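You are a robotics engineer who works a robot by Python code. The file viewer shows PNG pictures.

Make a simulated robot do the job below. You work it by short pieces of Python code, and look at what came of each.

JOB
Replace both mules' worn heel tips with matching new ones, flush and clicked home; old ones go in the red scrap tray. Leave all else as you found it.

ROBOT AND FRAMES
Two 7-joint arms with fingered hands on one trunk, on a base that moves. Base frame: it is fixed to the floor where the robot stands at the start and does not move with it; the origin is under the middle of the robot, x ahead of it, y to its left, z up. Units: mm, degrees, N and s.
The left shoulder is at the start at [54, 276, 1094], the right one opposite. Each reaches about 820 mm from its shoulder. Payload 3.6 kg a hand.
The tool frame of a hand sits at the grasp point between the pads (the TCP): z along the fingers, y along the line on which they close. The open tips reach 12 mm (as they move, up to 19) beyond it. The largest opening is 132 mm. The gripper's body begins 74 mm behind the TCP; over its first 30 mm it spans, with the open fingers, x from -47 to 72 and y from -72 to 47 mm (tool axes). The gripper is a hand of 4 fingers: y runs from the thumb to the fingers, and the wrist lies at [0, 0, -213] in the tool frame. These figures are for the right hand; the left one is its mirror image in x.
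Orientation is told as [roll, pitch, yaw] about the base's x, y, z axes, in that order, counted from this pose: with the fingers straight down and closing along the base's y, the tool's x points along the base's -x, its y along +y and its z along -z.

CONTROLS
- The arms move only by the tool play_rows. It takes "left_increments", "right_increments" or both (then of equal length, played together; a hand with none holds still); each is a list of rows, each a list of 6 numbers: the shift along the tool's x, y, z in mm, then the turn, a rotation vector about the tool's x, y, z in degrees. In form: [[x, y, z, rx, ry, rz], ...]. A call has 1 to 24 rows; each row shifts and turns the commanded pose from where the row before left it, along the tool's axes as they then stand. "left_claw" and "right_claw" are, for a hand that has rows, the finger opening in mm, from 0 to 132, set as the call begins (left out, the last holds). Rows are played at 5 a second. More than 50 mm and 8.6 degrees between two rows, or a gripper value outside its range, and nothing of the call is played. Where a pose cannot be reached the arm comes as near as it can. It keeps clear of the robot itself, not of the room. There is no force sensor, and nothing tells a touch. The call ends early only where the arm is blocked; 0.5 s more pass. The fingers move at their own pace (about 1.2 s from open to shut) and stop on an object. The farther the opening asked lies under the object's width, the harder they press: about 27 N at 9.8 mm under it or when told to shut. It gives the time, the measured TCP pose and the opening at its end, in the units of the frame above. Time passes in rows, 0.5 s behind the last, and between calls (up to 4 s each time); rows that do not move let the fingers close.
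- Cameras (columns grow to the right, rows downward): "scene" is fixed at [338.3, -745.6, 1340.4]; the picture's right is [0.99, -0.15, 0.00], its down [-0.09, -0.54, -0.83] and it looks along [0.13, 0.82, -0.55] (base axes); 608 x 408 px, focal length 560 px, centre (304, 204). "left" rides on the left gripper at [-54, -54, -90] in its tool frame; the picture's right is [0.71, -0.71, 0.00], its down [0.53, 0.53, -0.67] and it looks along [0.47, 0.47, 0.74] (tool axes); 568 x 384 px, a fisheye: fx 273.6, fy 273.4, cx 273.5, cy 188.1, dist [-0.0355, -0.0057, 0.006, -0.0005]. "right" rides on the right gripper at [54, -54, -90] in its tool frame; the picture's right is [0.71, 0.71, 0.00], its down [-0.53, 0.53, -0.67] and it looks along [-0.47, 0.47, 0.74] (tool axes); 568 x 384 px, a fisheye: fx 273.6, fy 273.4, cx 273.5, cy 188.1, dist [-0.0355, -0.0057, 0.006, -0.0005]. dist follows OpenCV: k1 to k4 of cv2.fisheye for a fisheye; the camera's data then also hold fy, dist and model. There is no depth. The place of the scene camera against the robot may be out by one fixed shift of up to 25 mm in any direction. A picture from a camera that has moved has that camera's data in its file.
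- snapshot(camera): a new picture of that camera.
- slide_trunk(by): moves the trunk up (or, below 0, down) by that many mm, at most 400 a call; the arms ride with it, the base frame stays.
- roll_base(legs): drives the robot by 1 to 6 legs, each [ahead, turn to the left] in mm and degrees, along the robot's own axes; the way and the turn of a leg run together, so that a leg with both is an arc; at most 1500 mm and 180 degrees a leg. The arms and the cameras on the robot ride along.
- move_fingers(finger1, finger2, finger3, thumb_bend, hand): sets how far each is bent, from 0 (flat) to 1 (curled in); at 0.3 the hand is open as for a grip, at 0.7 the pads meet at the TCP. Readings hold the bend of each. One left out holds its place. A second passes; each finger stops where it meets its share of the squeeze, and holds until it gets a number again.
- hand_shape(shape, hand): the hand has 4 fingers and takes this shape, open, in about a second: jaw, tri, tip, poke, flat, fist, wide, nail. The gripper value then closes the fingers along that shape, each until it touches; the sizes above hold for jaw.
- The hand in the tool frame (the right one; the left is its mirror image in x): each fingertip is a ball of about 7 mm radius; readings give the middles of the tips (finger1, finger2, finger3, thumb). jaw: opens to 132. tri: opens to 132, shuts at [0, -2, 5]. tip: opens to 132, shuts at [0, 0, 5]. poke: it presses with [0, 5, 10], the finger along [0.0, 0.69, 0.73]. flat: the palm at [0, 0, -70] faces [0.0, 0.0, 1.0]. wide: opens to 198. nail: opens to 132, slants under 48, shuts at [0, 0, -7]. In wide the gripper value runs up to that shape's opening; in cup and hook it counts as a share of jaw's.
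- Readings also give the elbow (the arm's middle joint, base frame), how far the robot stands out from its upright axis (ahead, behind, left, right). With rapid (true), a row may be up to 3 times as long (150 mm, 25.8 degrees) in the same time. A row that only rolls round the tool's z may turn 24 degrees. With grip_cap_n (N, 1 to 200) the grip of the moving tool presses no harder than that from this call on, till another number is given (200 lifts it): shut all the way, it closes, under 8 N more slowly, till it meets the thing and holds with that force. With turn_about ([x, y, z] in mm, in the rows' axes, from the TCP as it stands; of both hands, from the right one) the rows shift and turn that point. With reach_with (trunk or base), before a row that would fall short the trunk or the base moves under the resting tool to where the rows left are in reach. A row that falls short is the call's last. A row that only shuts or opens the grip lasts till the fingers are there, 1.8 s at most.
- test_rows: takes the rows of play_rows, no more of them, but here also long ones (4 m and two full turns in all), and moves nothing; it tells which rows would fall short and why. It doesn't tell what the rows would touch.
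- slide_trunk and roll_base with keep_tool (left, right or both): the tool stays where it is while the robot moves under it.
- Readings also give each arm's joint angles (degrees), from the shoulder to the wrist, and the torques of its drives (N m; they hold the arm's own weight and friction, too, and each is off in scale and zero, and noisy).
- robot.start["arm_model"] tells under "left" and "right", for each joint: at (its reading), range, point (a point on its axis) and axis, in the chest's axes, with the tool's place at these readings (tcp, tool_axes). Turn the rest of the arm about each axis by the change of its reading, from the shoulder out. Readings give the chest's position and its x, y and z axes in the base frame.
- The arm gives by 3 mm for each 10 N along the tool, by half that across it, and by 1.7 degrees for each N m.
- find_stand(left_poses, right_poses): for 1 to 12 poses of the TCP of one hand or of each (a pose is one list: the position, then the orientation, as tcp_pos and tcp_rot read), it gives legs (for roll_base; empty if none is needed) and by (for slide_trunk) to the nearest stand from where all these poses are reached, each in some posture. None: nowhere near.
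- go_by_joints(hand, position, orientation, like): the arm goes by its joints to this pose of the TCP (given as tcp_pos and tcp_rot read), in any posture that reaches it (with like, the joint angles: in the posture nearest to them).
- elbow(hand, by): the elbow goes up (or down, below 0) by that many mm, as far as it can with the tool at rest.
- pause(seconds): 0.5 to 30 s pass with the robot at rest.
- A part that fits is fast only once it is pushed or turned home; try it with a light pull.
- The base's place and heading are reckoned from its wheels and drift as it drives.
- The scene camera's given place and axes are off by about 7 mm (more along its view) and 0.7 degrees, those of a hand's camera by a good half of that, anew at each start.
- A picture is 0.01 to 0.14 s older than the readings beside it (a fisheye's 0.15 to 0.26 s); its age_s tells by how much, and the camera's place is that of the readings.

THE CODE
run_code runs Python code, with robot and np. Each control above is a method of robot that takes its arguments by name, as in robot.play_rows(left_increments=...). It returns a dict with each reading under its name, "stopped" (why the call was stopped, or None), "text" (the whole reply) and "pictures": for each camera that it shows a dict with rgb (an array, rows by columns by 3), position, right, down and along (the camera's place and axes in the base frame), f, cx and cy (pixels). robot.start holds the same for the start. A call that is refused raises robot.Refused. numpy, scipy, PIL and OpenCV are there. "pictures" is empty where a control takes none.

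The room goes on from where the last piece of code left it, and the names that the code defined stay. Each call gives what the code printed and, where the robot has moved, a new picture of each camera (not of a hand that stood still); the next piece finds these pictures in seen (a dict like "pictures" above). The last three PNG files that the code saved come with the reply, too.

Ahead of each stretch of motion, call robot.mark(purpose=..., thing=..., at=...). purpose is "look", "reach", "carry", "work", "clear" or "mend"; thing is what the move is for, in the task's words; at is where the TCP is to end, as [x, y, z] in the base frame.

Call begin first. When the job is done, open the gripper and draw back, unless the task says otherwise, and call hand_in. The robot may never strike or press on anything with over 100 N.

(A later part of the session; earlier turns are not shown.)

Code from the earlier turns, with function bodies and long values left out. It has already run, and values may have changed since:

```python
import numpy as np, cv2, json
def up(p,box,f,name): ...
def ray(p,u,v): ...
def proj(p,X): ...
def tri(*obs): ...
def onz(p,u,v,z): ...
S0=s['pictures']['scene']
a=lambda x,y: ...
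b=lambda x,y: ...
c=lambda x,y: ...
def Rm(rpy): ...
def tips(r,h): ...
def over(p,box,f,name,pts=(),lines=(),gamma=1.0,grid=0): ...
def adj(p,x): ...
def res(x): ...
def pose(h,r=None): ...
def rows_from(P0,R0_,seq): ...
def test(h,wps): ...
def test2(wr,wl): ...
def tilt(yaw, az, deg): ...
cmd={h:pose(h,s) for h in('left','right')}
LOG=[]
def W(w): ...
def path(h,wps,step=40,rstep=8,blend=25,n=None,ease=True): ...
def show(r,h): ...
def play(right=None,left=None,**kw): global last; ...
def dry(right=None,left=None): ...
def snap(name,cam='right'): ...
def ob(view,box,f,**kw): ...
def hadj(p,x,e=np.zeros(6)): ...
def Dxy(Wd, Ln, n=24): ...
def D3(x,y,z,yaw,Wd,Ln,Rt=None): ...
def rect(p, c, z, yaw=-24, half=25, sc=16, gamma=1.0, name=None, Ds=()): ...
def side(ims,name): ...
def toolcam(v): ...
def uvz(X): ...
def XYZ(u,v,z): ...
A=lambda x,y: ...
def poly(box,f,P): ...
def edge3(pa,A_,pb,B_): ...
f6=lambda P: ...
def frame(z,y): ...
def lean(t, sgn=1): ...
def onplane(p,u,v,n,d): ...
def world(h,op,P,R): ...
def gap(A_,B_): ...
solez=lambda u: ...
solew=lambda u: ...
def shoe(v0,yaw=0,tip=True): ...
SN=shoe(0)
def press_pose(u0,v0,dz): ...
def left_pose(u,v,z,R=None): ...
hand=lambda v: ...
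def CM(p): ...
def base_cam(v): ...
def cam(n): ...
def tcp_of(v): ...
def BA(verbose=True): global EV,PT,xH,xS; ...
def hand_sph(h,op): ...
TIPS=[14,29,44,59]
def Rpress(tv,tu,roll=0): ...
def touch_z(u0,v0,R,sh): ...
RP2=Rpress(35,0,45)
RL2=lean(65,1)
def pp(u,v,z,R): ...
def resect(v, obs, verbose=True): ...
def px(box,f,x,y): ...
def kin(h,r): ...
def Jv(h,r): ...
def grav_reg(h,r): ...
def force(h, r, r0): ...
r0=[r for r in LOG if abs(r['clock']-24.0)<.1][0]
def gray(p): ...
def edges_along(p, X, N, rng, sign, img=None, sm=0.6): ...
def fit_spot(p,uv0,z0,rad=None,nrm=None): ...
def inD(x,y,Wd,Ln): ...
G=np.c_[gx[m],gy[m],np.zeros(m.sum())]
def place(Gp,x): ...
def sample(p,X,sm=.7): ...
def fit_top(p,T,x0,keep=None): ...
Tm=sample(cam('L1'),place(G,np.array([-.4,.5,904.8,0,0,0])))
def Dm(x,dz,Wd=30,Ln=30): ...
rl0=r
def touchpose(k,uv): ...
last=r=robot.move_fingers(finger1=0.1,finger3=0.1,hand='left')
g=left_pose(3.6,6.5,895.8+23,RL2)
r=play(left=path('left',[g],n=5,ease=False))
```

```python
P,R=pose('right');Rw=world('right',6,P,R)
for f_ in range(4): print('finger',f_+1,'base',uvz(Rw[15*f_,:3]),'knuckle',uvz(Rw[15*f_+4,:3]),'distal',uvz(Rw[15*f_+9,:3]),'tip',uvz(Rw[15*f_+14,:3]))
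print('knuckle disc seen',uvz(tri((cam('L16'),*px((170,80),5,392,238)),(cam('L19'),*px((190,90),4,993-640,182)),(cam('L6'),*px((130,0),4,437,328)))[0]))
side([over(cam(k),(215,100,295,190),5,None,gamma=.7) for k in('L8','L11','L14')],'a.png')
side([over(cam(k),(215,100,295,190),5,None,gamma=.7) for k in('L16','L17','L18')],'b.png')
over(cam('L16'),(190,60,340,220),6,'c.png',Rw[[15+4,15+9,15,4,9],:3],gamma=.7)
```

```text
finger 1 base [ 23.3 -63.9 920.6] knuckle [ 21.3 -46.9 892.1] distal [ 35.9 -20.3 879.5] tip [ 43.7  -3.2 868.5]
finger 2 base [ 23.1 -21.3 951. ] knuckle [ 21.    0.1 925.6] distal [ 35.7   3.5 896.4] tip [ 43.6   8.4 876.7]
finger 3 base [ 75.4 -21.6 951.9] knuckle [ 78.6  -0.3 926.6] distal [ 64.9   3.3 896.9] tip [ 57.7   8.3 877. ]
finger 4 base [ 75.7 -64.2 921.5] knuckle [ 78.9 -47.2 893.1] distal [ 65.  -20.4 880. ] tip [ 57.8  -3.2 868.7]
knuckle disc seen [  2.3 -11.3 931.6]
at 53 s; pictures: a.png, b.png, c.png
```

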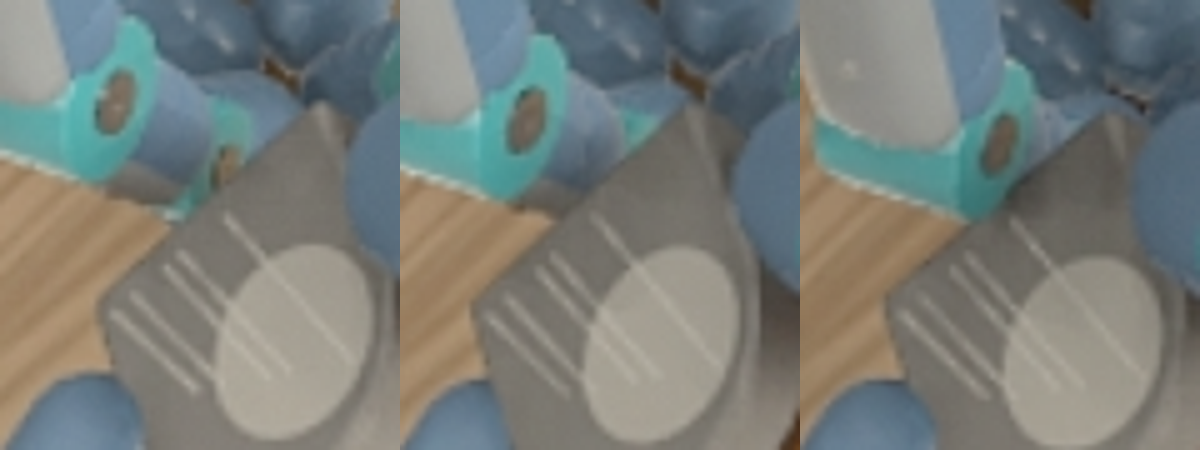

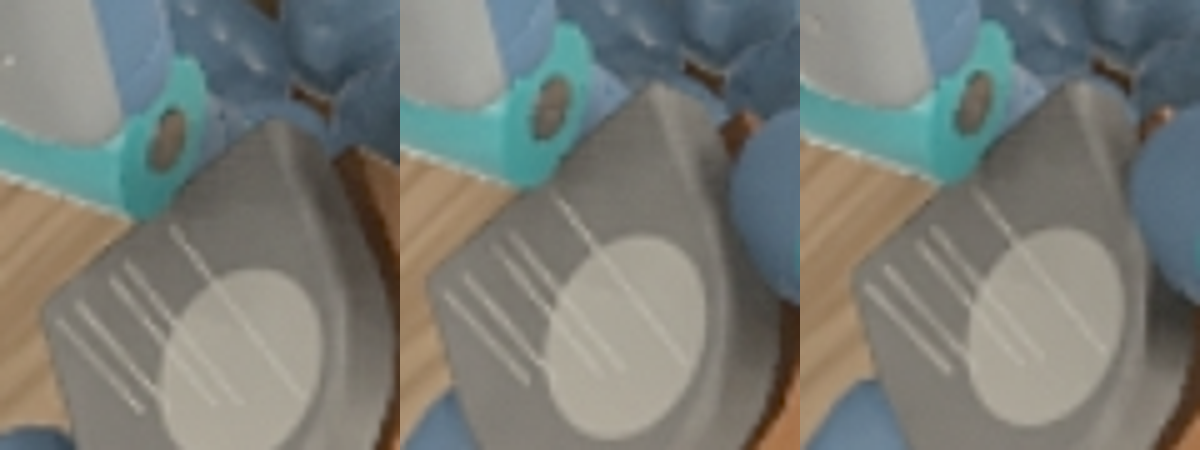

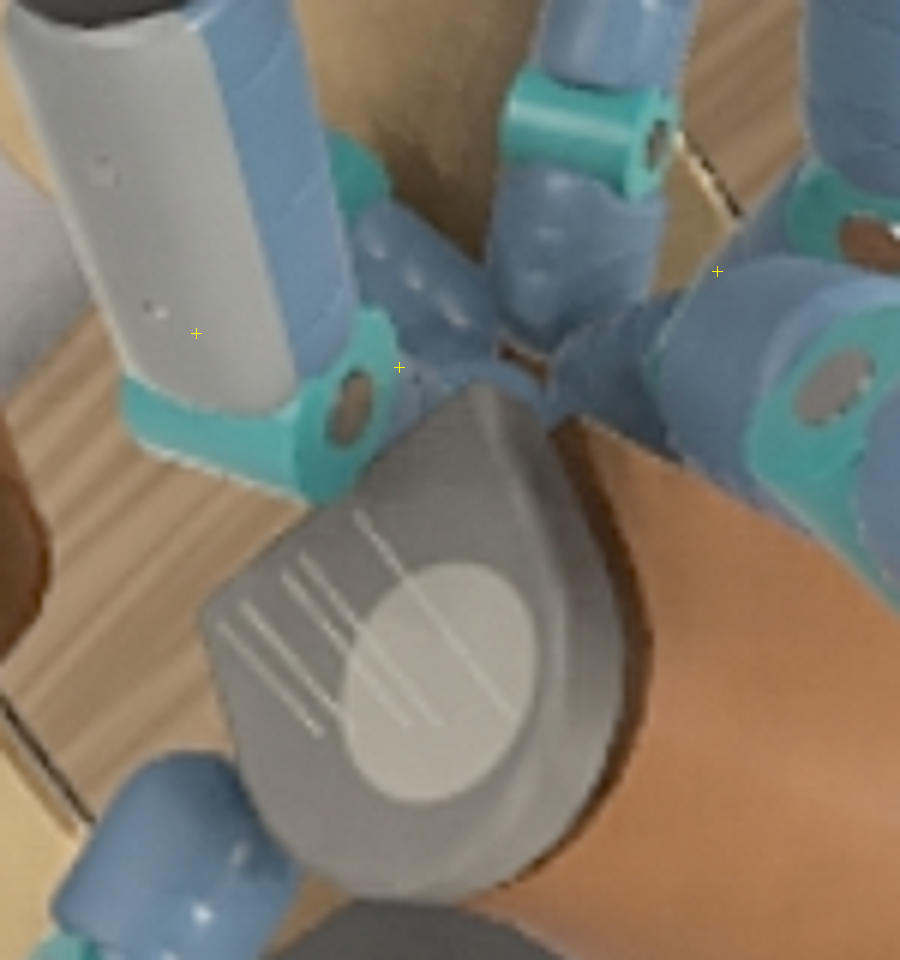

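```python
RP3=Rpress(35,6,45)
def tipswept(u,v,z0=897,z1=935):
    Q=[]
    for z in np.arange(z0,z1,3.):
        q=Dxy(30,30,10)
        for i in range(len(q)-1):
            for t in np.linspace(0,1,8 if i in(0,1,len(q)-2) else 1,endpoint=False):Q.append([*XYZ(*(q[i]*(1-t)+q[i+1]*t+[u,v]),z),0])
    return np.array(Q)
for u0 in(66,70,74):
    z=touch_z(u0,0,RP3,SN);Rw=world('right',6,*W(pp(u0,0,z,RP3)))
    print(u0,round(z,1),[gap(Rw,tipswept(du,2))[0] for du in(0,4,8)],gap(np.delete(Rw,[k-j for k in TIPS for j in range(3)],0),SN))
rs=[W(pp(*q,RP2)) for q in((56,0,856),(52,1,865),(49,-0.5,866),(45.5,-2.5,864.5),(44,-3,870),(47,-2,882))]
keep=dict(cmd);cmd['right']=rs[-1]
rs+=path('right',[pp(60,0,902,RP3),pp(73,0,903,RP3)],n=3,ease=False,blend=6);cmd.update(keep)
ls=path('left',[left_pose(-14,3,918,RL2)],n=4)
print(dry(right=rs,left=ls))
robot.mark(purpose='mend',thing="near mule",at=list(map(float,rs[-1][0])))
r=play(right=rs,left=ls,left_claw=46)
pl=snap('L20','left');pr=snap('v23');ps=snap('S20','scene')
DD=[D3(*XYZ(0,.5,907.2),-24,30,30),D3(*XYZ(0,.5,897),-24,30,30)]
over(cam('L20'),(170,40,380,240),5,'a.png',lines=DD,gamma=.7)
side([over(S0,(340,190,510,310),4,None),over(ps,(340,190,510,310),4,None)],'b.png')
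```

```text
66 890.2 [17.5, 14.0, 10.6] (-0.0, 42)
70 893.0 [22.3, 18.8, 15.3] (0.3, 43)
74 895.8 [27.2, 23.7, 20.0] (0.6, 44)
True
t 56.2 stopped None
right pos [558.5, -161.0, 910.1] rot [29.0, -20.8, 17.0] open 5.6 cmd [ 559.2 -161.8  907.1]
  tips [[10.2, -0.4, 7.0], [0.1, 10.4, 5.7], [-10.8, -0.2, 5.6], [-0.1, -10.0, 6.0]] bend [0.68, 0.68, 0.68, 0.68]
  q [67.6, 52.9, -49.5, 88.3, -82.9, 69.8, 111.2] tq [9.94, 7.56, 5.18, 0.26, 0.19, -0.31, -0.06] elbow [302.3, -464.5, 1035.4]
left pos [476.5, -118.3, 922.6] rot [0.1, -64.9, -24.3] open 45.1 cmd [ 477.6 -119.   920.1]
  tips [[-95.5, 0.2, -8.9], [0.0, 29.6, 5.3], [96.7, 0.8, -9.1], [-0.2, -29.1, 4.9]] bend [0.05, 0.56, 0.06, 0.56]
  q [93.9, 15.3, -87.1, 105.8, -160.7, 80.0, 10.4] tq [11.36, 3.16, 5.57, -0.14, -0.74, 0.06, 0.03] elbow [362.8, 230.2, 1084.3]
at 56 s; pictures: scene, right, left, a.png, b.png
```

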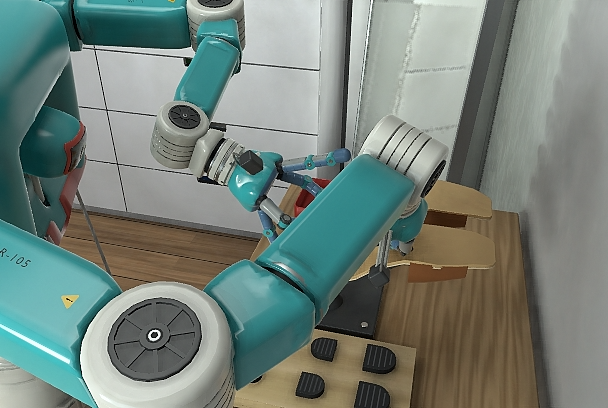

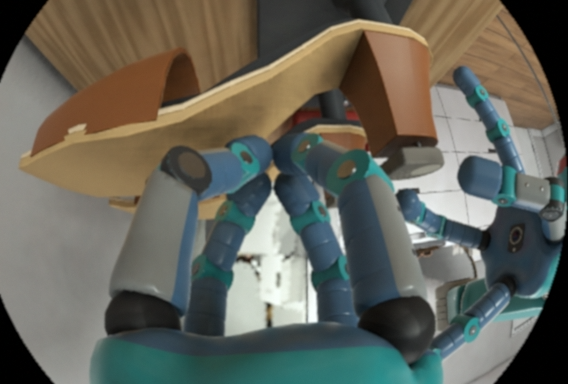

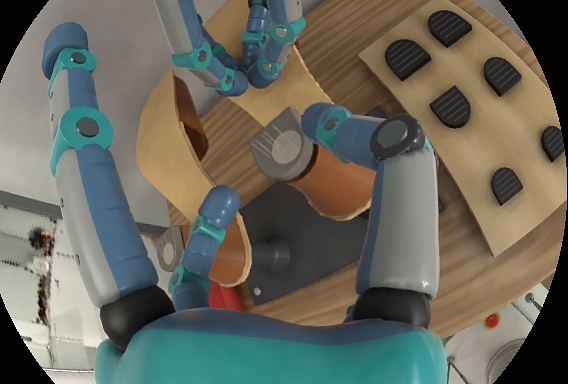

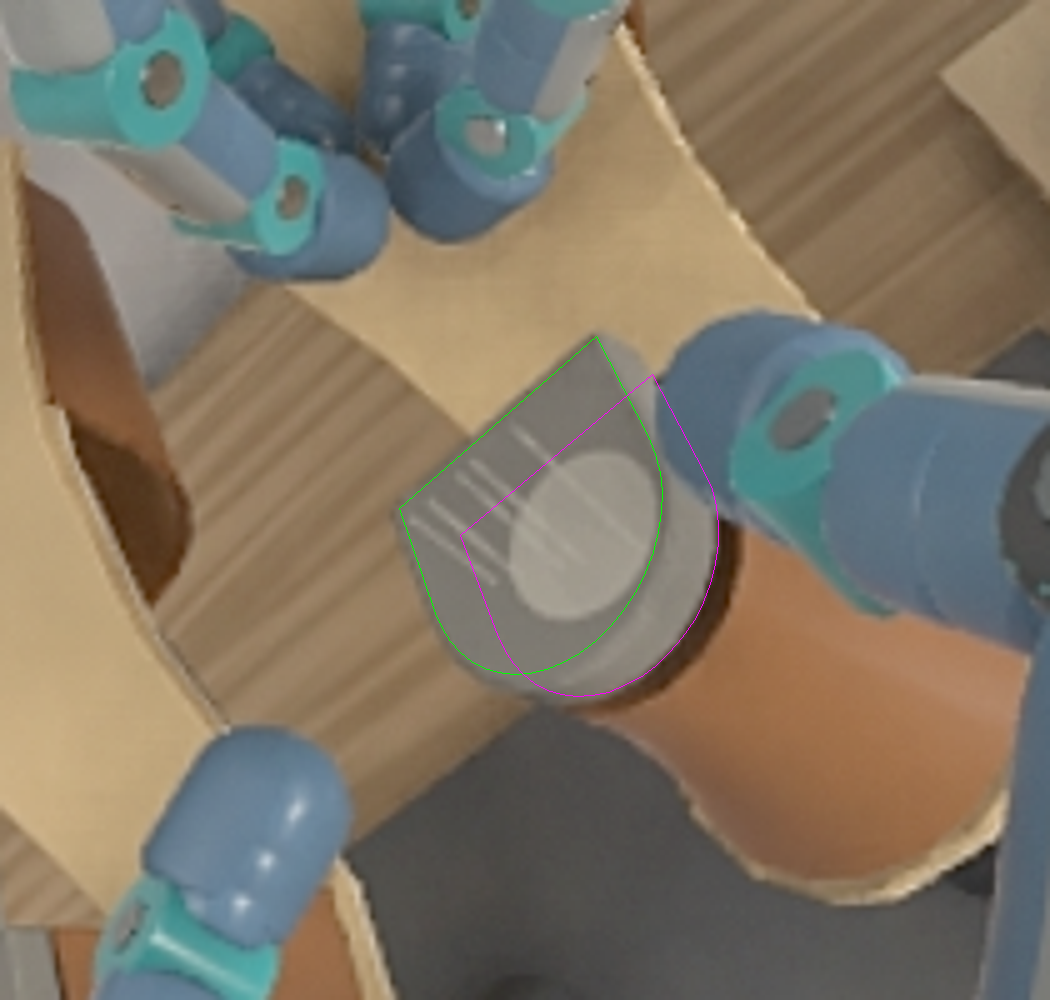

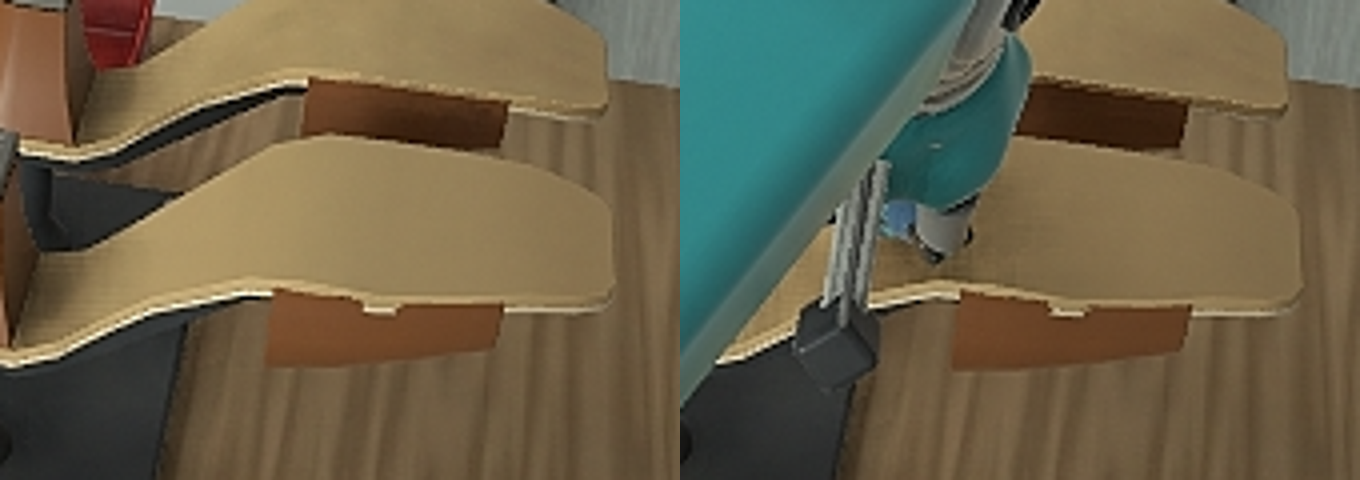

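```python
T7=sample(cam('L8'),place(G,np.array([1.5,.3,905.4,0,0,0])))
x,sd=fit_top(cam('L20'),Tm,np.array([0,0,906,0,0,0.]));print(x.round(1),sd)
over(cam('v23'),(365,110,465,200),10,'a.png',lines=[Dm(x,0),Dm(x,-8),D3(*XYZ(1,.5,897),-24,30,30)],gamma=.7)
print(uvz(tri((cam('L20'),*px((170,40),5,605,330)),(cam('v23'),403,171))[0]))
```

```text
[ -2.3  -0.9 910.3   0.6  -2.6  -0.2] 0.023675052017819824
[ 15.1 -14.6 911. ]
at 56 s; pictures: a.png
```

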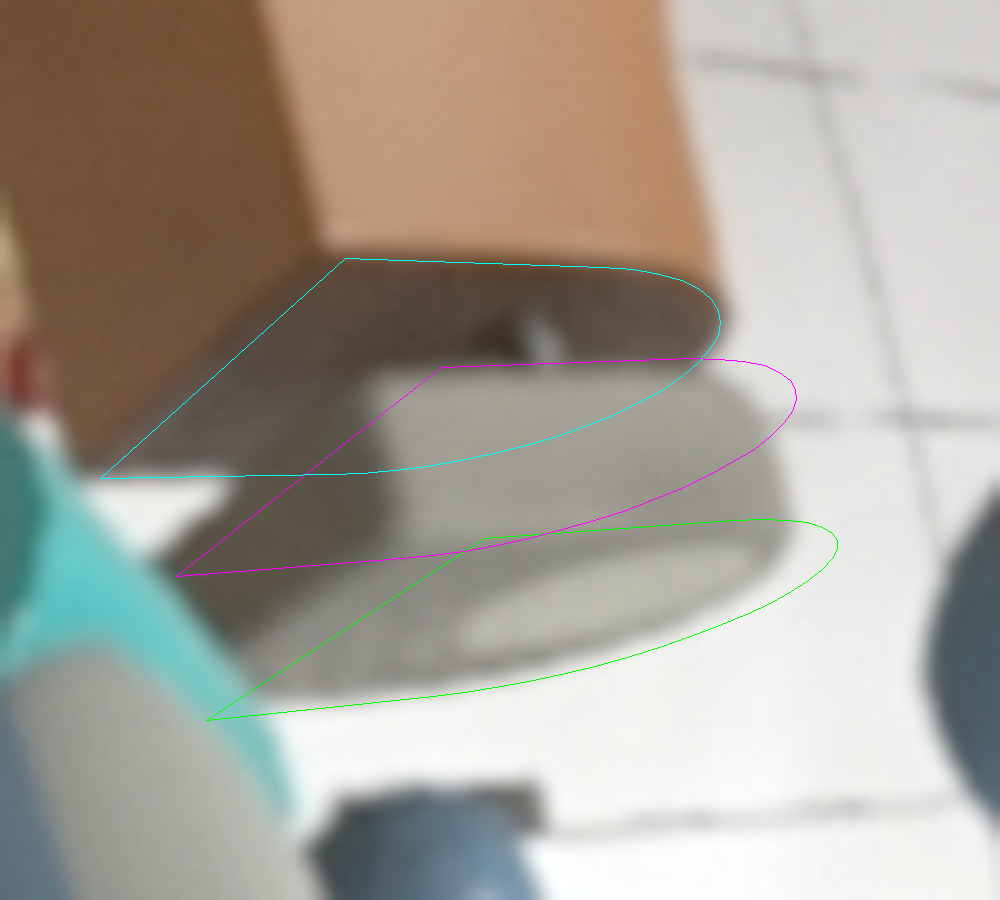

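```python
g=left_pose(2.3,2.0,900.3,RL2)
ls=path('left',[left_pose(-3,2,905,RL2),g],n=5,blend=6)
rs=[W(pp(*q,RP3)) for q in((73,0,897),(72.5,0,893),(71.5,0,890),(70.5,0,887),(69.5,0,884.5))]
robot.mark(purpose='reach',thing="near mule's worn heel tip",at=list(map(float,g[:3])))
r=play(right=rs+rs[-1:],left=ls+ls[-1:]);rl0=r
print([uvz(t) for t in tips(last,'left')],force('right',r,r0))
pl=snap('L21','left');pr=snap('v24')
x,sd=fit_top(cam('L21'),Tm,np.array([0,0,909,0,-2,0.]));P,R=tcp_of('L21');print(x.round(1),sd,'minus pad',(x[:3]-uvz(P+R@[0,0,5])).round(1))
over(cam('L21'),(170,40,380,240),4,'a.png',lines=[Dm(x,0),Dm(x,-8)],gamma=.7)
over(cam('v24'),(330,100,500,260),5,'b.png',tips(last,'left'),lines=[Dm(x,0),Dm(x,-8)],gamma=.7)
print(gap(world('right',6,*pose('right')),tipswept(*x[:2])))
```

```text
t 58.6 stopped None
right pos [554.5, -160.8, 892.9] rot [29.0, -21.1, 17.2] open 6.4 cmd [ 556.  -160.4  888.6]
  tips [[10.2, -0.4, 7.0], [0.1, 10.4, 5.7], [-10.8, -0.2, 5.6], [-0.2, -6.9, 3.6]] bend [0.68, 0.68, 0.68, 0.68]
  q [66.0, 52.7, -50.2, 89.2, -84.2, 68.0, 111.1] tq [8.15, 6.56, 4.01, -0.86, -0.42, -0.04, -0.07] elbow [299.0, -465.5, 1028.0]
left pos [491.3, -126.7, 902.9] rot [0.2, -64.9, -24.3] open 45.1 cmd [ 492.1 -126.6  902.4]
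  tips [[-95.5, 0.2, -8.9], [0.0, 29.6, 5.3], [96.7, 0.8, -9.1], [-0.2, -29.1, 4.9]] bend [0.05, 0.56, 0.06, 0.56]
  q [92.3, 13.7, -88.6, 100.8, -162.6, 76.4, 10.2] tq [10.97, 3.23, 5.73, -0.11, -0.83, 0.09, 0.04] elbow [360.4, 227.8, 1071.2]
[array([ 29.6,   1.6, 993.2]), array([  2. ,  31.2, 900.7]), array([-52.1,   2.6, 819.2]), array([  1.6, -27.5, 901. ])] [ 1.9  0.  -4. ]
[  2.2   0.1 908.7   0.4  -2.6  -0.2] 0.023770460117119002 minus pad [ 0.1 -1.5  7.9]
(16.7, 19)
at 59 s; pictures: scene, right, left, a.png, b.png
```

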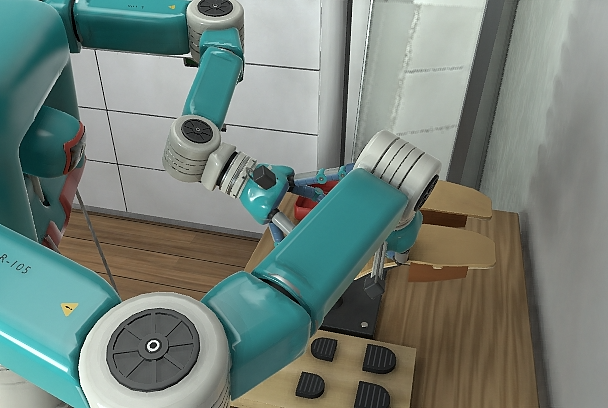

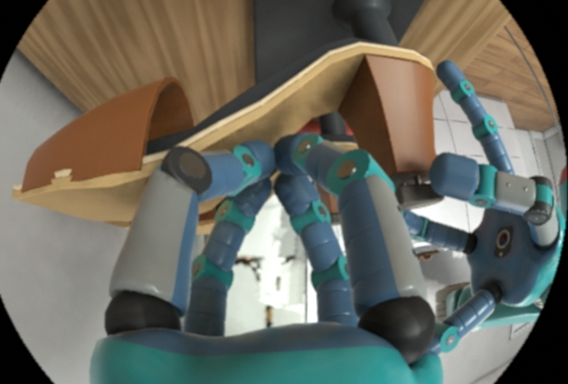

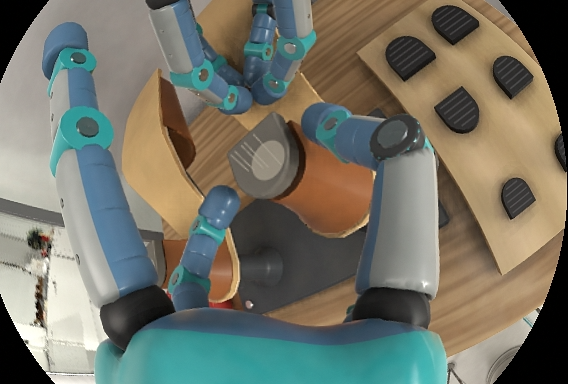

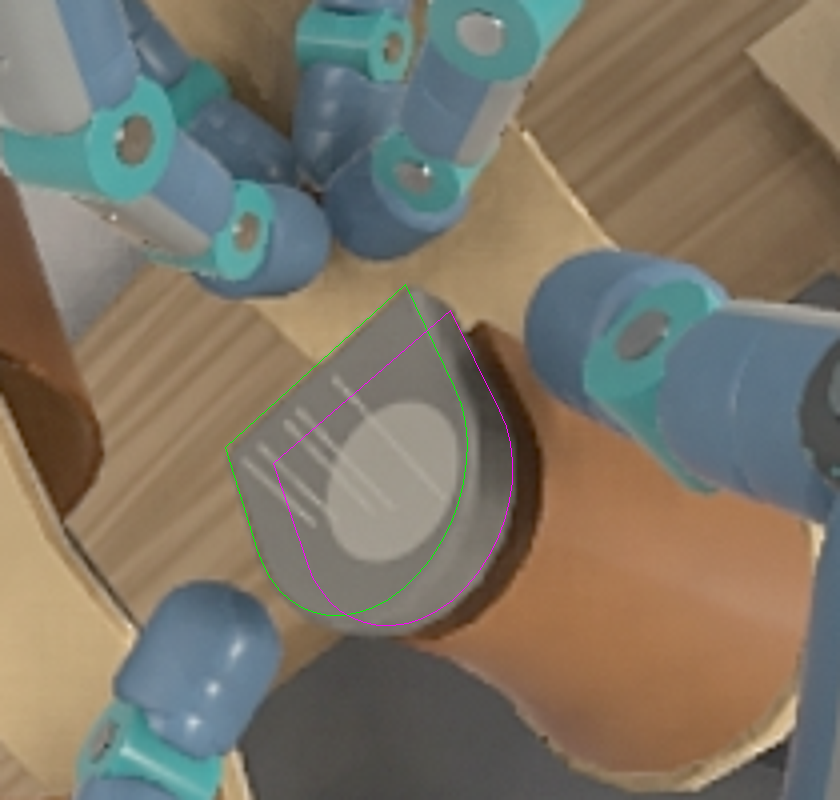

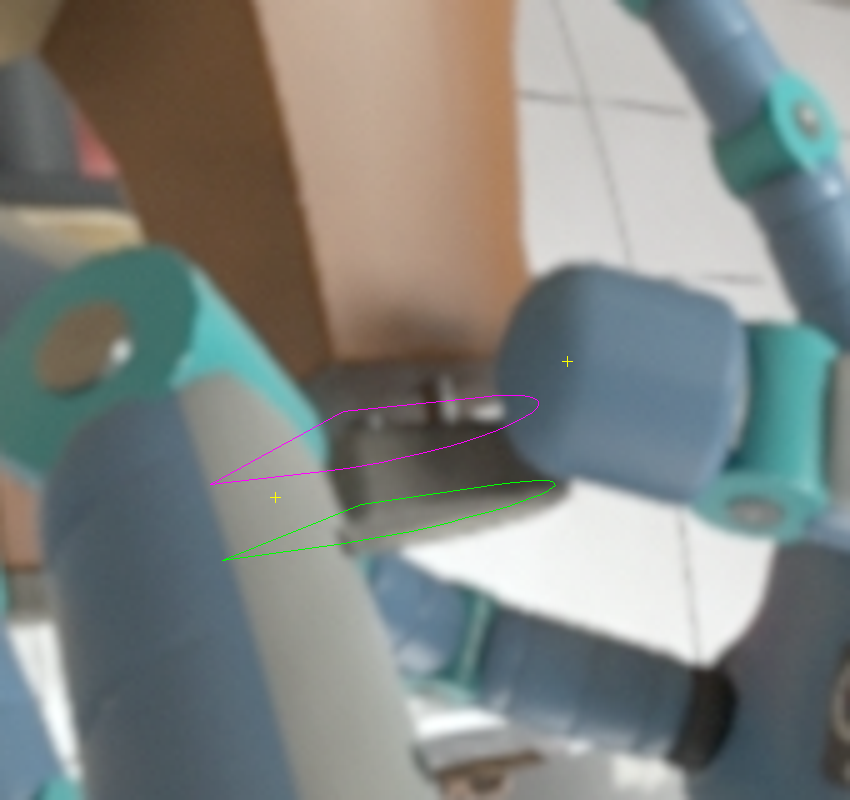

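```python
g=left_pose(2.0,0.7,903.3,RL2)
robot.mark(purpose='work',thing="near mule's worn heel tip",at=list(map(float,g[:3])))
r=play(left=[W(g)]*2,right=[W(pp(68.5,0,880,RP3)),W(pp(67.5,0,876,RP3))])
r=play(left=[W(g)],left_claw=0)
pl=snap('L22','left')
g=left_pose(1.0,0.7,903.3+20,RL2)
robot.mark(purpose='work',thing="near mule's worn heel tip",at=list(map(float,g[:3])))
r=play(left=path('left',[g],n=6,ease=False))
print([uvz(t) for t in tips(last,'left')],force('right',r,r0),force('left',r,rl0))
pl=snap('L23','left');pr=snap('v25')
side([over(cam(k),(190,90,350,240),4,None,gamma=.7) for k in('L22','L23')],'a.png')
over(cam('v25'),(330,100,500,300),5,'b.png',gamma=.7)
```

```text
t 59.5 stopped None
right pos [552.7, -156.9, 889.7] rot [29.1, -21.4, 17.0] open 5.1 cmd [ 554.2 -159.5  880.1]
  tips [[10.2, -0.4, 7.0], [0.1, 10.4, 5.7], [-10.8, -0.2, 5.6], [0.4, -6.9, 3.7]] bend [0.68, 0.68, 0.68, 0.69]
  q [65.3, 52.7, -50.3, 89.8, -84.5, 67.3, 111.2] tq [5.95, 7.56, 1.88, -1.13, -1.31, 0.27, 0.0] elbow [297.2, -463.0, 1025.6]
left pos [489.5, -127.2, 907.4] rot [0.2, -64.9, -24.3] open 45.1 cmd [ 491.3 -127.6  905.4]
  tips [[-95.5, 0.2, -8.9], [0.0, 29.6, 5.3], [96.7, 0.8, -9.1], [-0.2, -29.1, 4.9]] bend [0.05, 0.56, 0.06, 0.56]
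  q [92.6, 13.7, -88.3, 100.9, -162.2, 76.6, 10.0] tq [11.13, 3.45, 6.19, -0.55, -0.83, 0.03, 0.03] elbow [365.0, 227.1, 1075.9]
t 61.2 stopped None
left pos [491.9, -126.9, 905.6] rot [2.0, -65.0, -25.6] open 28.6 cmd [ 491.3 -127.6  905.4]
  tips [[-87.3, 0.4, -1.7], [0.2, 15.3, 2.9], [87.7, 0.5, -3.1], [0.5, -17.1, 3.4]] bend [0.15, 0.66, 0.15, 0.62]
  q [92.7, 13.2, -88.6, 100.3, -162.3, 77.1, 9.8] tq [12.42, 1.02, 7.67, 1.67, -1.38, -0.47, 0.43] elbow [364.4, 223.2, 1073.6]
t 62.9 stopped None
left pos [491.4, -127.3, 919.7] rot [2.9, -64.3, -26.2] open 25.1 cmd [ 490.4 -127.2  925.4]
  tips [[-75.0, 0.3, 3.6], [-0.1, 13.4, 3.6], [78.6, 0.1, 2.4], [0.8, -17.3, 3.7]] bend [0.27, 0.67, 0.24, 0.62]
  q [94.3, 14.0, -87.1, 100.9, -159.3, 77.5, 8.2] tq [16.3, 2.69, 11.65, 2.75, -3.98, -0.13, 0.57] elbow [363.2, 221.5, 1083.8]
[array([ 33.2,   0.2, 985.7]), array([  0.6,  14.5, 918.5]), array([-34.4,   2.5, 847.8]), array([  0.6, -16.2, 917. ])] [ 10.6   2.6 -18.5] [-6.5 -3.3 16.8]
at 63 s; pictures: scene, right, left, a.png, b.png
```

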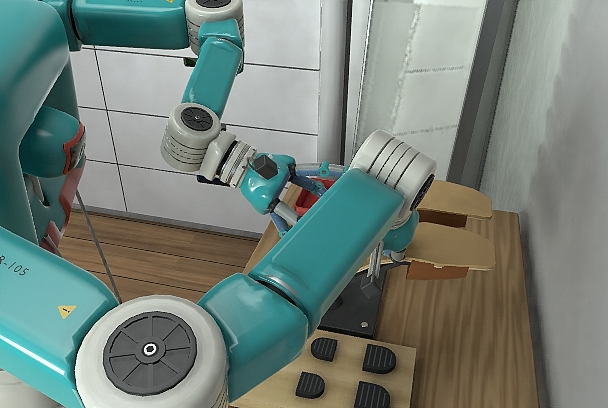

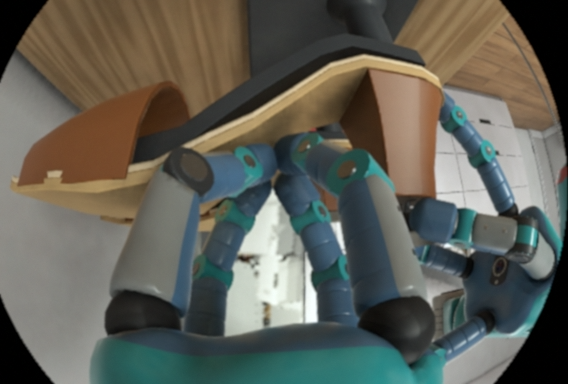

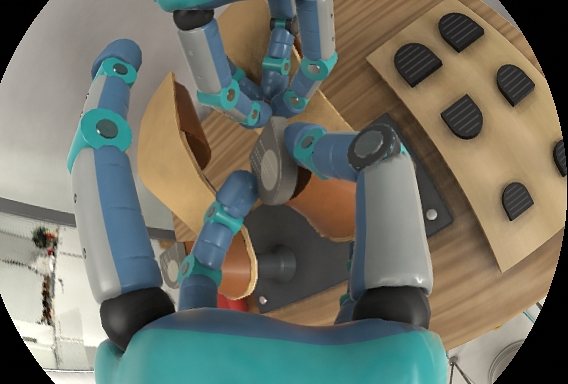

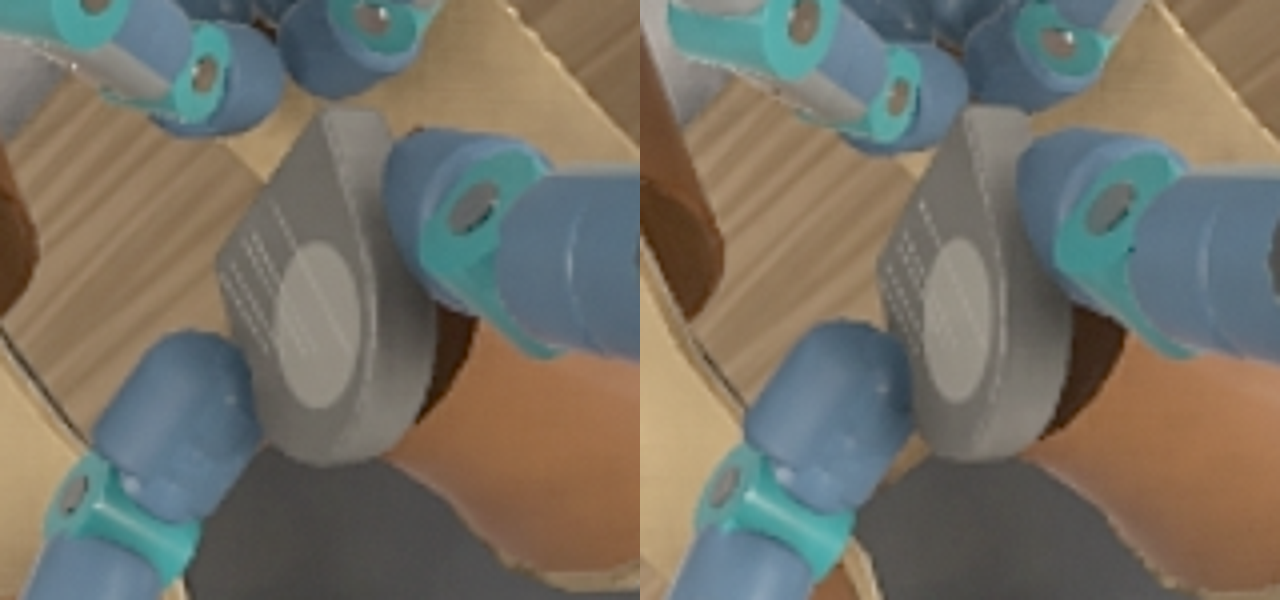

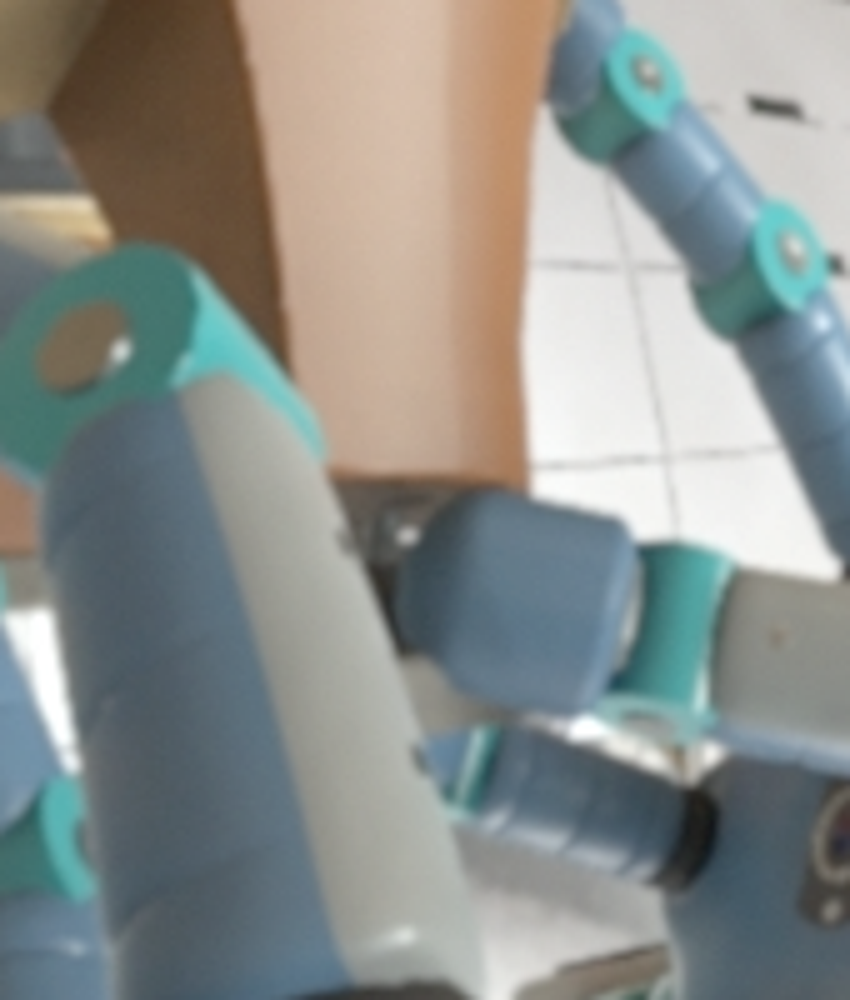

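```python
g=left_pose(2.0,0.7,904.5,RL2)
robot.mark(purpose='mend',thing="near mule's worn heel tip",at=list(map(float,g[:3])))
r=play(left=path('left',[g],n=5))
print(force('right',r,r0),force('left',r,rl0))
r=play(left=[W(g)],left_claw=44)
print([uvz(t) for t in tips(last,'left')],force('right',r,r0),force('left',r,rl0))
pl=snap('L24','left');pr=snap('v26')
side([over(cam(k),(190,90,350,240),4,None,gamma=.7) for k in('L21','L24')],'a.png')
over(cam('v26'),(330,100,500,260),5,'b.png',tips(last,'left'),gamma=.7)
```

```text
t 64.4 stopped None
left pos [491.6, -127.9, 907.3] rot [2.8, -65.1, -26.0] open 24.6 cmd [ 491.3 -127.6  906.6]
  tips [[-75.0, 0.3, 3.6], [-0.1, 13.4, 3.6], [77.3, 0.3, 3.6], [0.8, -17.3, 3.7]] bend [0.28, 0.67, 0.26, 0.62]
  q [93.3, 13.1, -88.9, 100.3, -161.8, 77.2, 10.1] tq [12.5, 1.09, 7.96, 2.12, -1.32, -0.22, 0.57] elbow [359.2, 221.6, 1077.8]
[ 11.1   0.4 -14.3] [-6.7 -2.2  5.4]
t 66.6 stopped None
left pos [491.4, -127.4, 907.6] rot [0.2, -65.1, -24.2] open 43.6 cmd [ 491.3 -127.6  906.6]
  tips [[-89.9, 0.3, -3.7], [0.0, 29.0, 6.1], [94.1, -0.2, -7.6], [0.6, -28.4, 5.3]] bend [0.11, 0.57, 0.07, 0.56]
  q [93.0, 13.6, -88.6, 100.8, -162.1, 76.6, 10.5] tq [10.66, 3.35, 5.55, -0.15, -0.91, 0.01, -0.01] elbow [362.7, 223.1, 1075.7]
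[array([ 32. ,   1.1, 990.7]), array([  3. ,  30. , 905.1]), array([-49. ,   0.9, 825.4]), array([  2. , -27.4, 904.8])] [  8.    0.1 -11.8] [ 0.7 -0.3 -0.4]
at 67 s; pictures: scene, right, left, a.png, b.png
```

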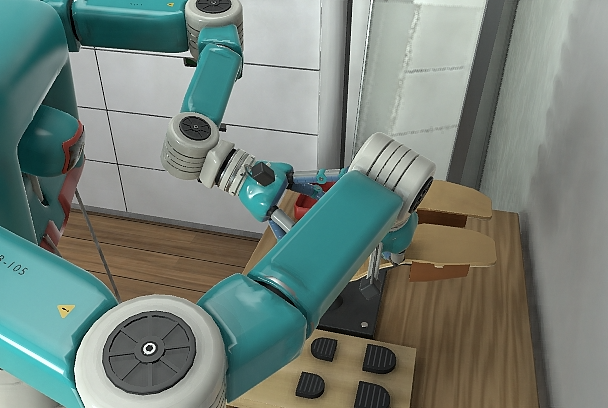

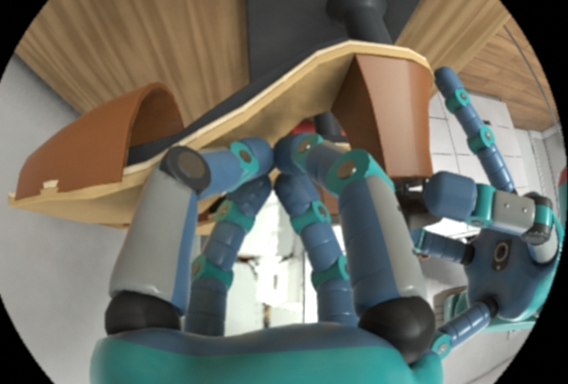

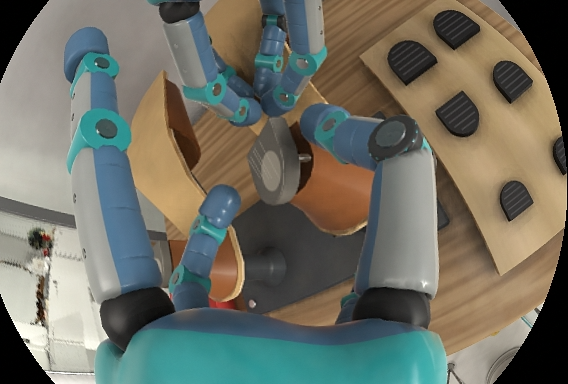

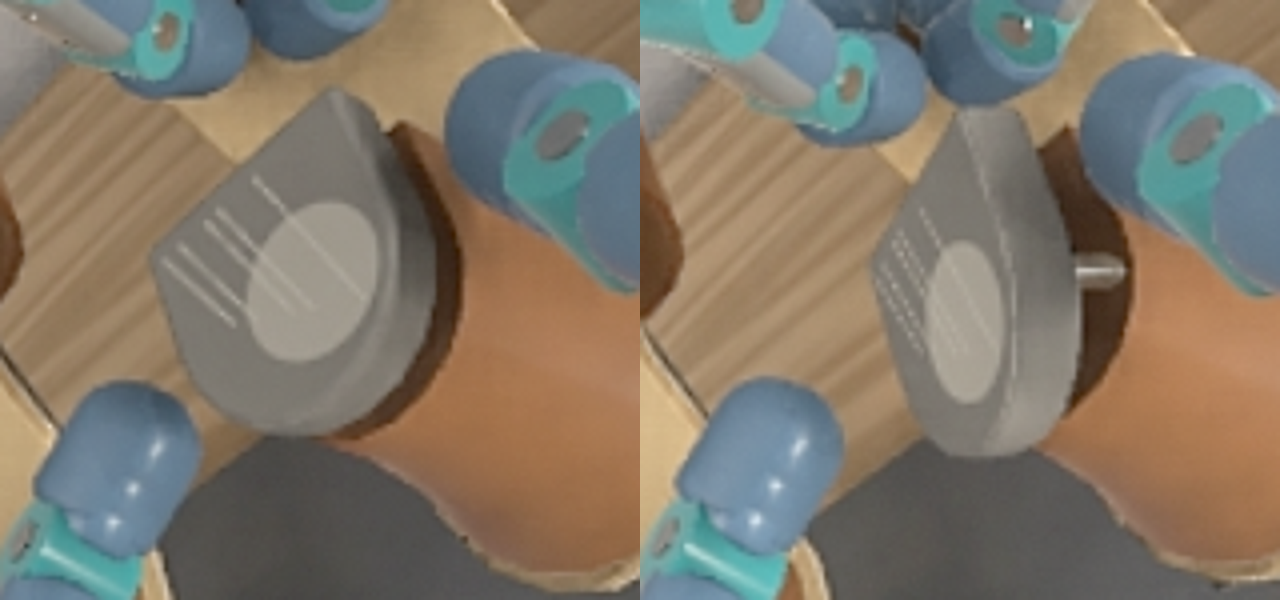

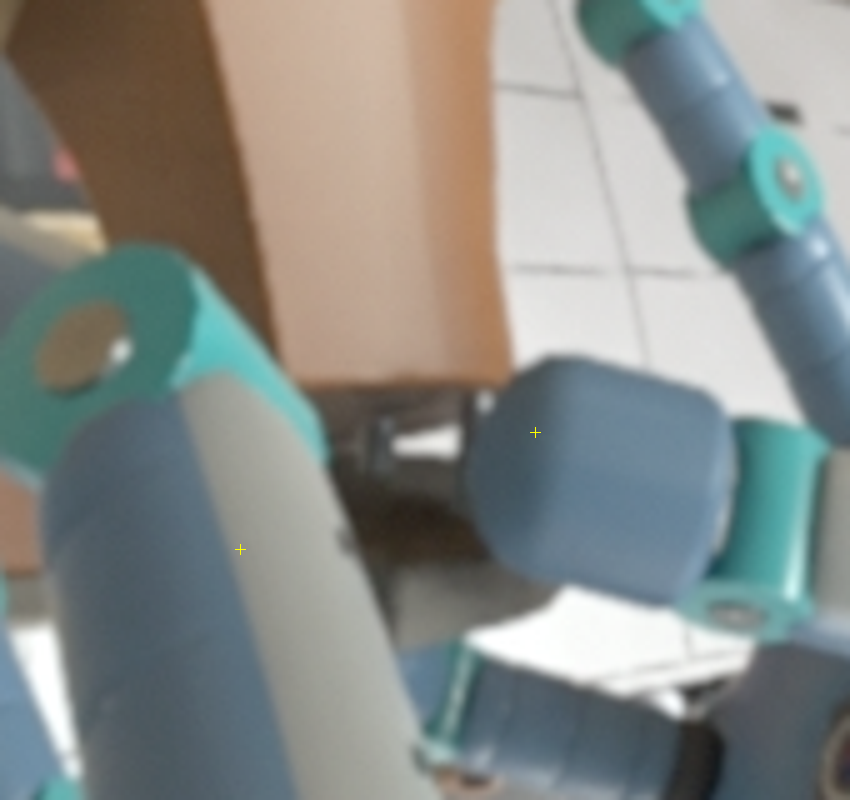

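```python
x24,sd=fit_top(cam('L24'),Tm,np.array([3,3,911,-25,0,0.]));print(x24.round(1),sd)
over(cam('L24'),(235,105,335,215),9,'a.png',lines=[Dm(x24,0),Dm(x24,-8)],gamma=.55)
over(cam('v26'),(375,160,455,240),12,'b.png',gamma=.5)
side([over(cam('v23'),(385,125,445,165),10,None,gamma=.5),over(cam('v24'),(385,160,445,200),10,None,gamma=.5)],'c.png')
```

```text
[ -0.6   0.  909.5 -26.8  -3.8  -8.5] 0.027108908387189507
at 67 s; pictures: a.png, b.png, c.png
```

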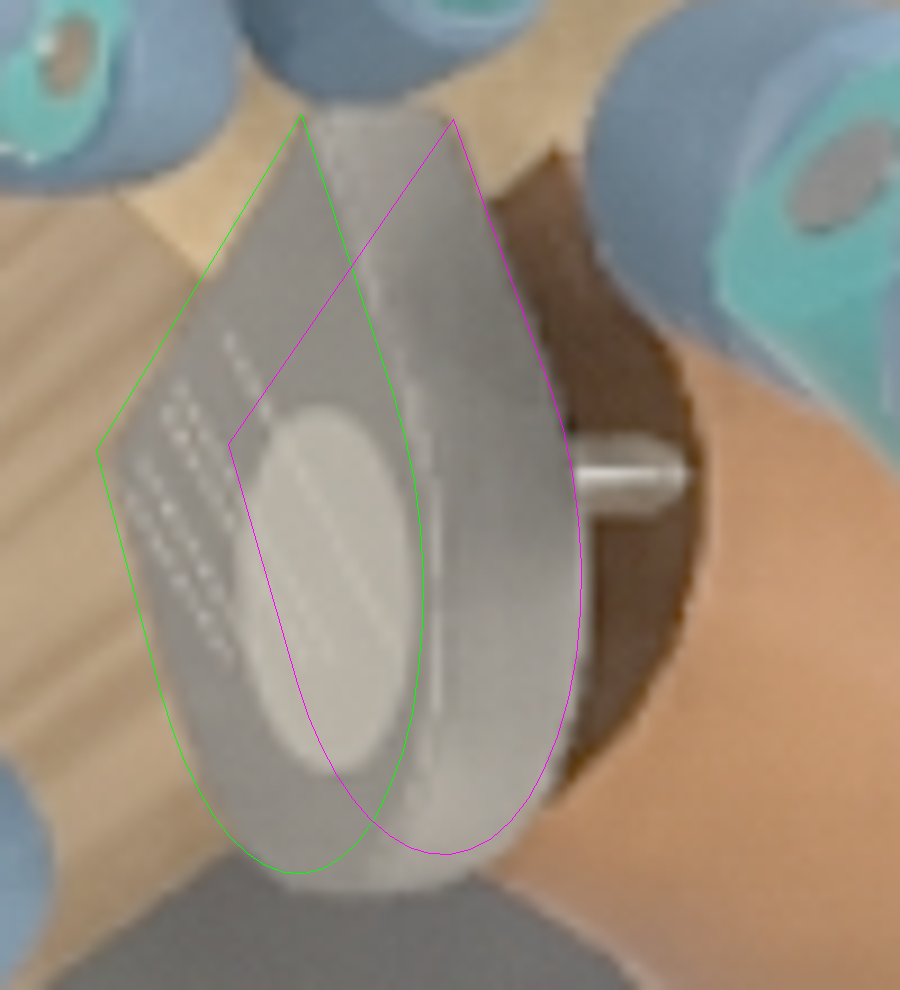

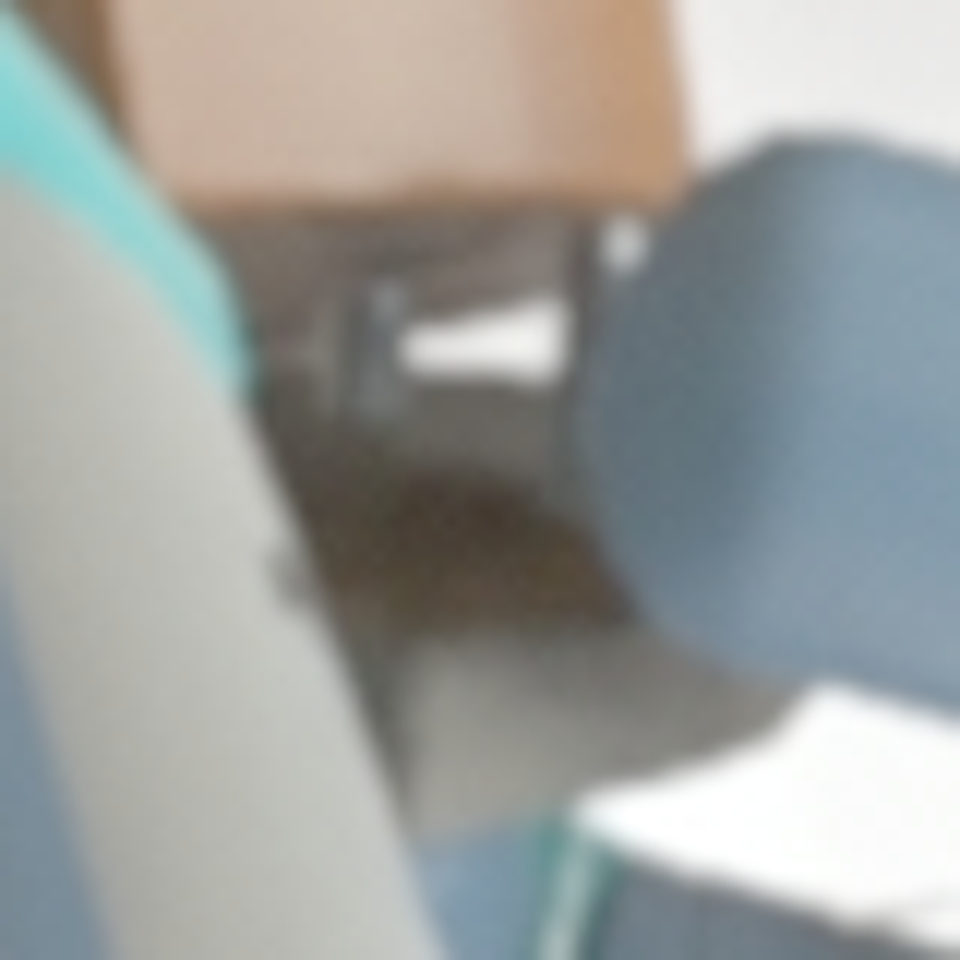

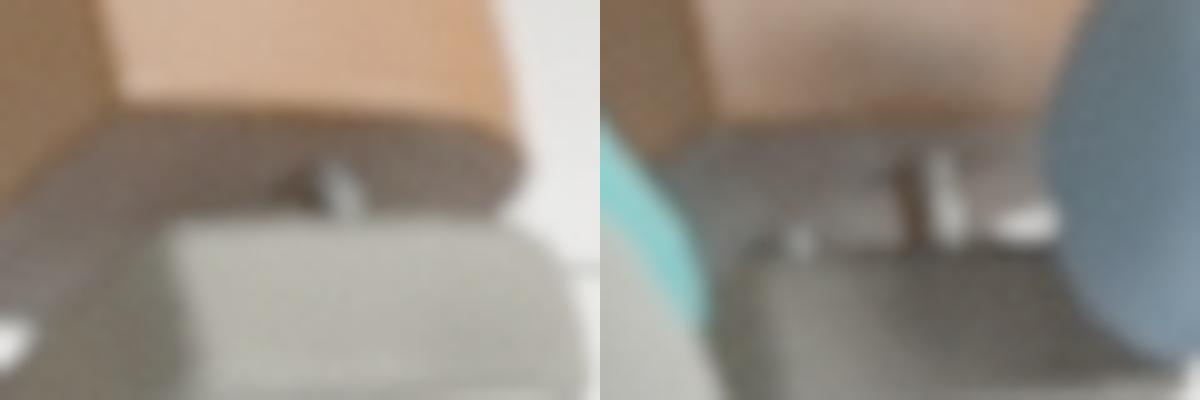

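```python
p=cam('L24');q=cam('v26')
hc=tri((p,*px((235,105),9,557,147)),(q,*px((330,100),5,288,383)));print('heel corner',uvz(hc[0]),hc[1])
pe=tri((p,*px((235,105),9,690,475)),(q,*px((375,160),12,590,215)));print('near pin end',uvz(pe[0]),pe[1])
tb=tri((p,*px((235,105),9,447,108)),(q,*px((375,160),12,405,635)));print('tip lower near corner',uvz(tb[0]),tb[1])
tt=tri((p,*px((235,105),9,310,108)),(q,*px((375,160),12,420,838)));print('tip upper near corner',uvz(tt[0]),tt[1])
z=hc[0][2]
for uv in[(690,380),(708,480),(695,620),(640,720),(560,800),(490,205)]: print(uvz(onz(p,*px((235,105),9,*uv),z)))
print('far pin foot',[uvz(onz(q,*px((375,160),12,365,y),z)) for y in(270,285,300)])
c23=cam('v23');print('v23 corner',uvz(onz(c23,*px((365,110),10,325,250),897)),'pin foot',uvz(onz(c23,*px((365,110),10,515,318),897)),'far corner',uvz(onz(c23,*px((365,110),10,80,465),897)))
print([uvz(Dm(x24,d)[0]) for d in(0,-8)])
```

```text
heel corner [ 18.8 -17.5 897.2] [0.5, 0.5]
near pin end [ -2.  -15.4 897.3] [1.3, 1.3]
tip lower near corner [ 11.9 -19.1 912.5] [0.7, 0.7]
tip upper near corner [ 10.7 -16.2 919.4] [0.5, 0.5]
[  1.2 -18.6 897.2]
[ -4.  -17.2 897.2]
[ -9.8 -13.5 897.2]
[-12.5  -8.8 897.2]
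[-13.6  -3.3 897.2]
[ 18.  -13.  897.2]
far pin foot [array([  2.2,  -3.3, 897.2]), array([  0.6,  -0.6, 897.2]), array([ -1.1,   2.3, 897.2])]
v23 corner [ 17.6 -15.4 897. ] pin foot [  2.3  -8.  897. ] far corner [ 18.2  13.2 897. ]
[array([ 11.9, -15.1, 917.6]), array([ 12.1, -18.8, 910.5])]
at 67 s; pictures: none, as the robot has not moved
```

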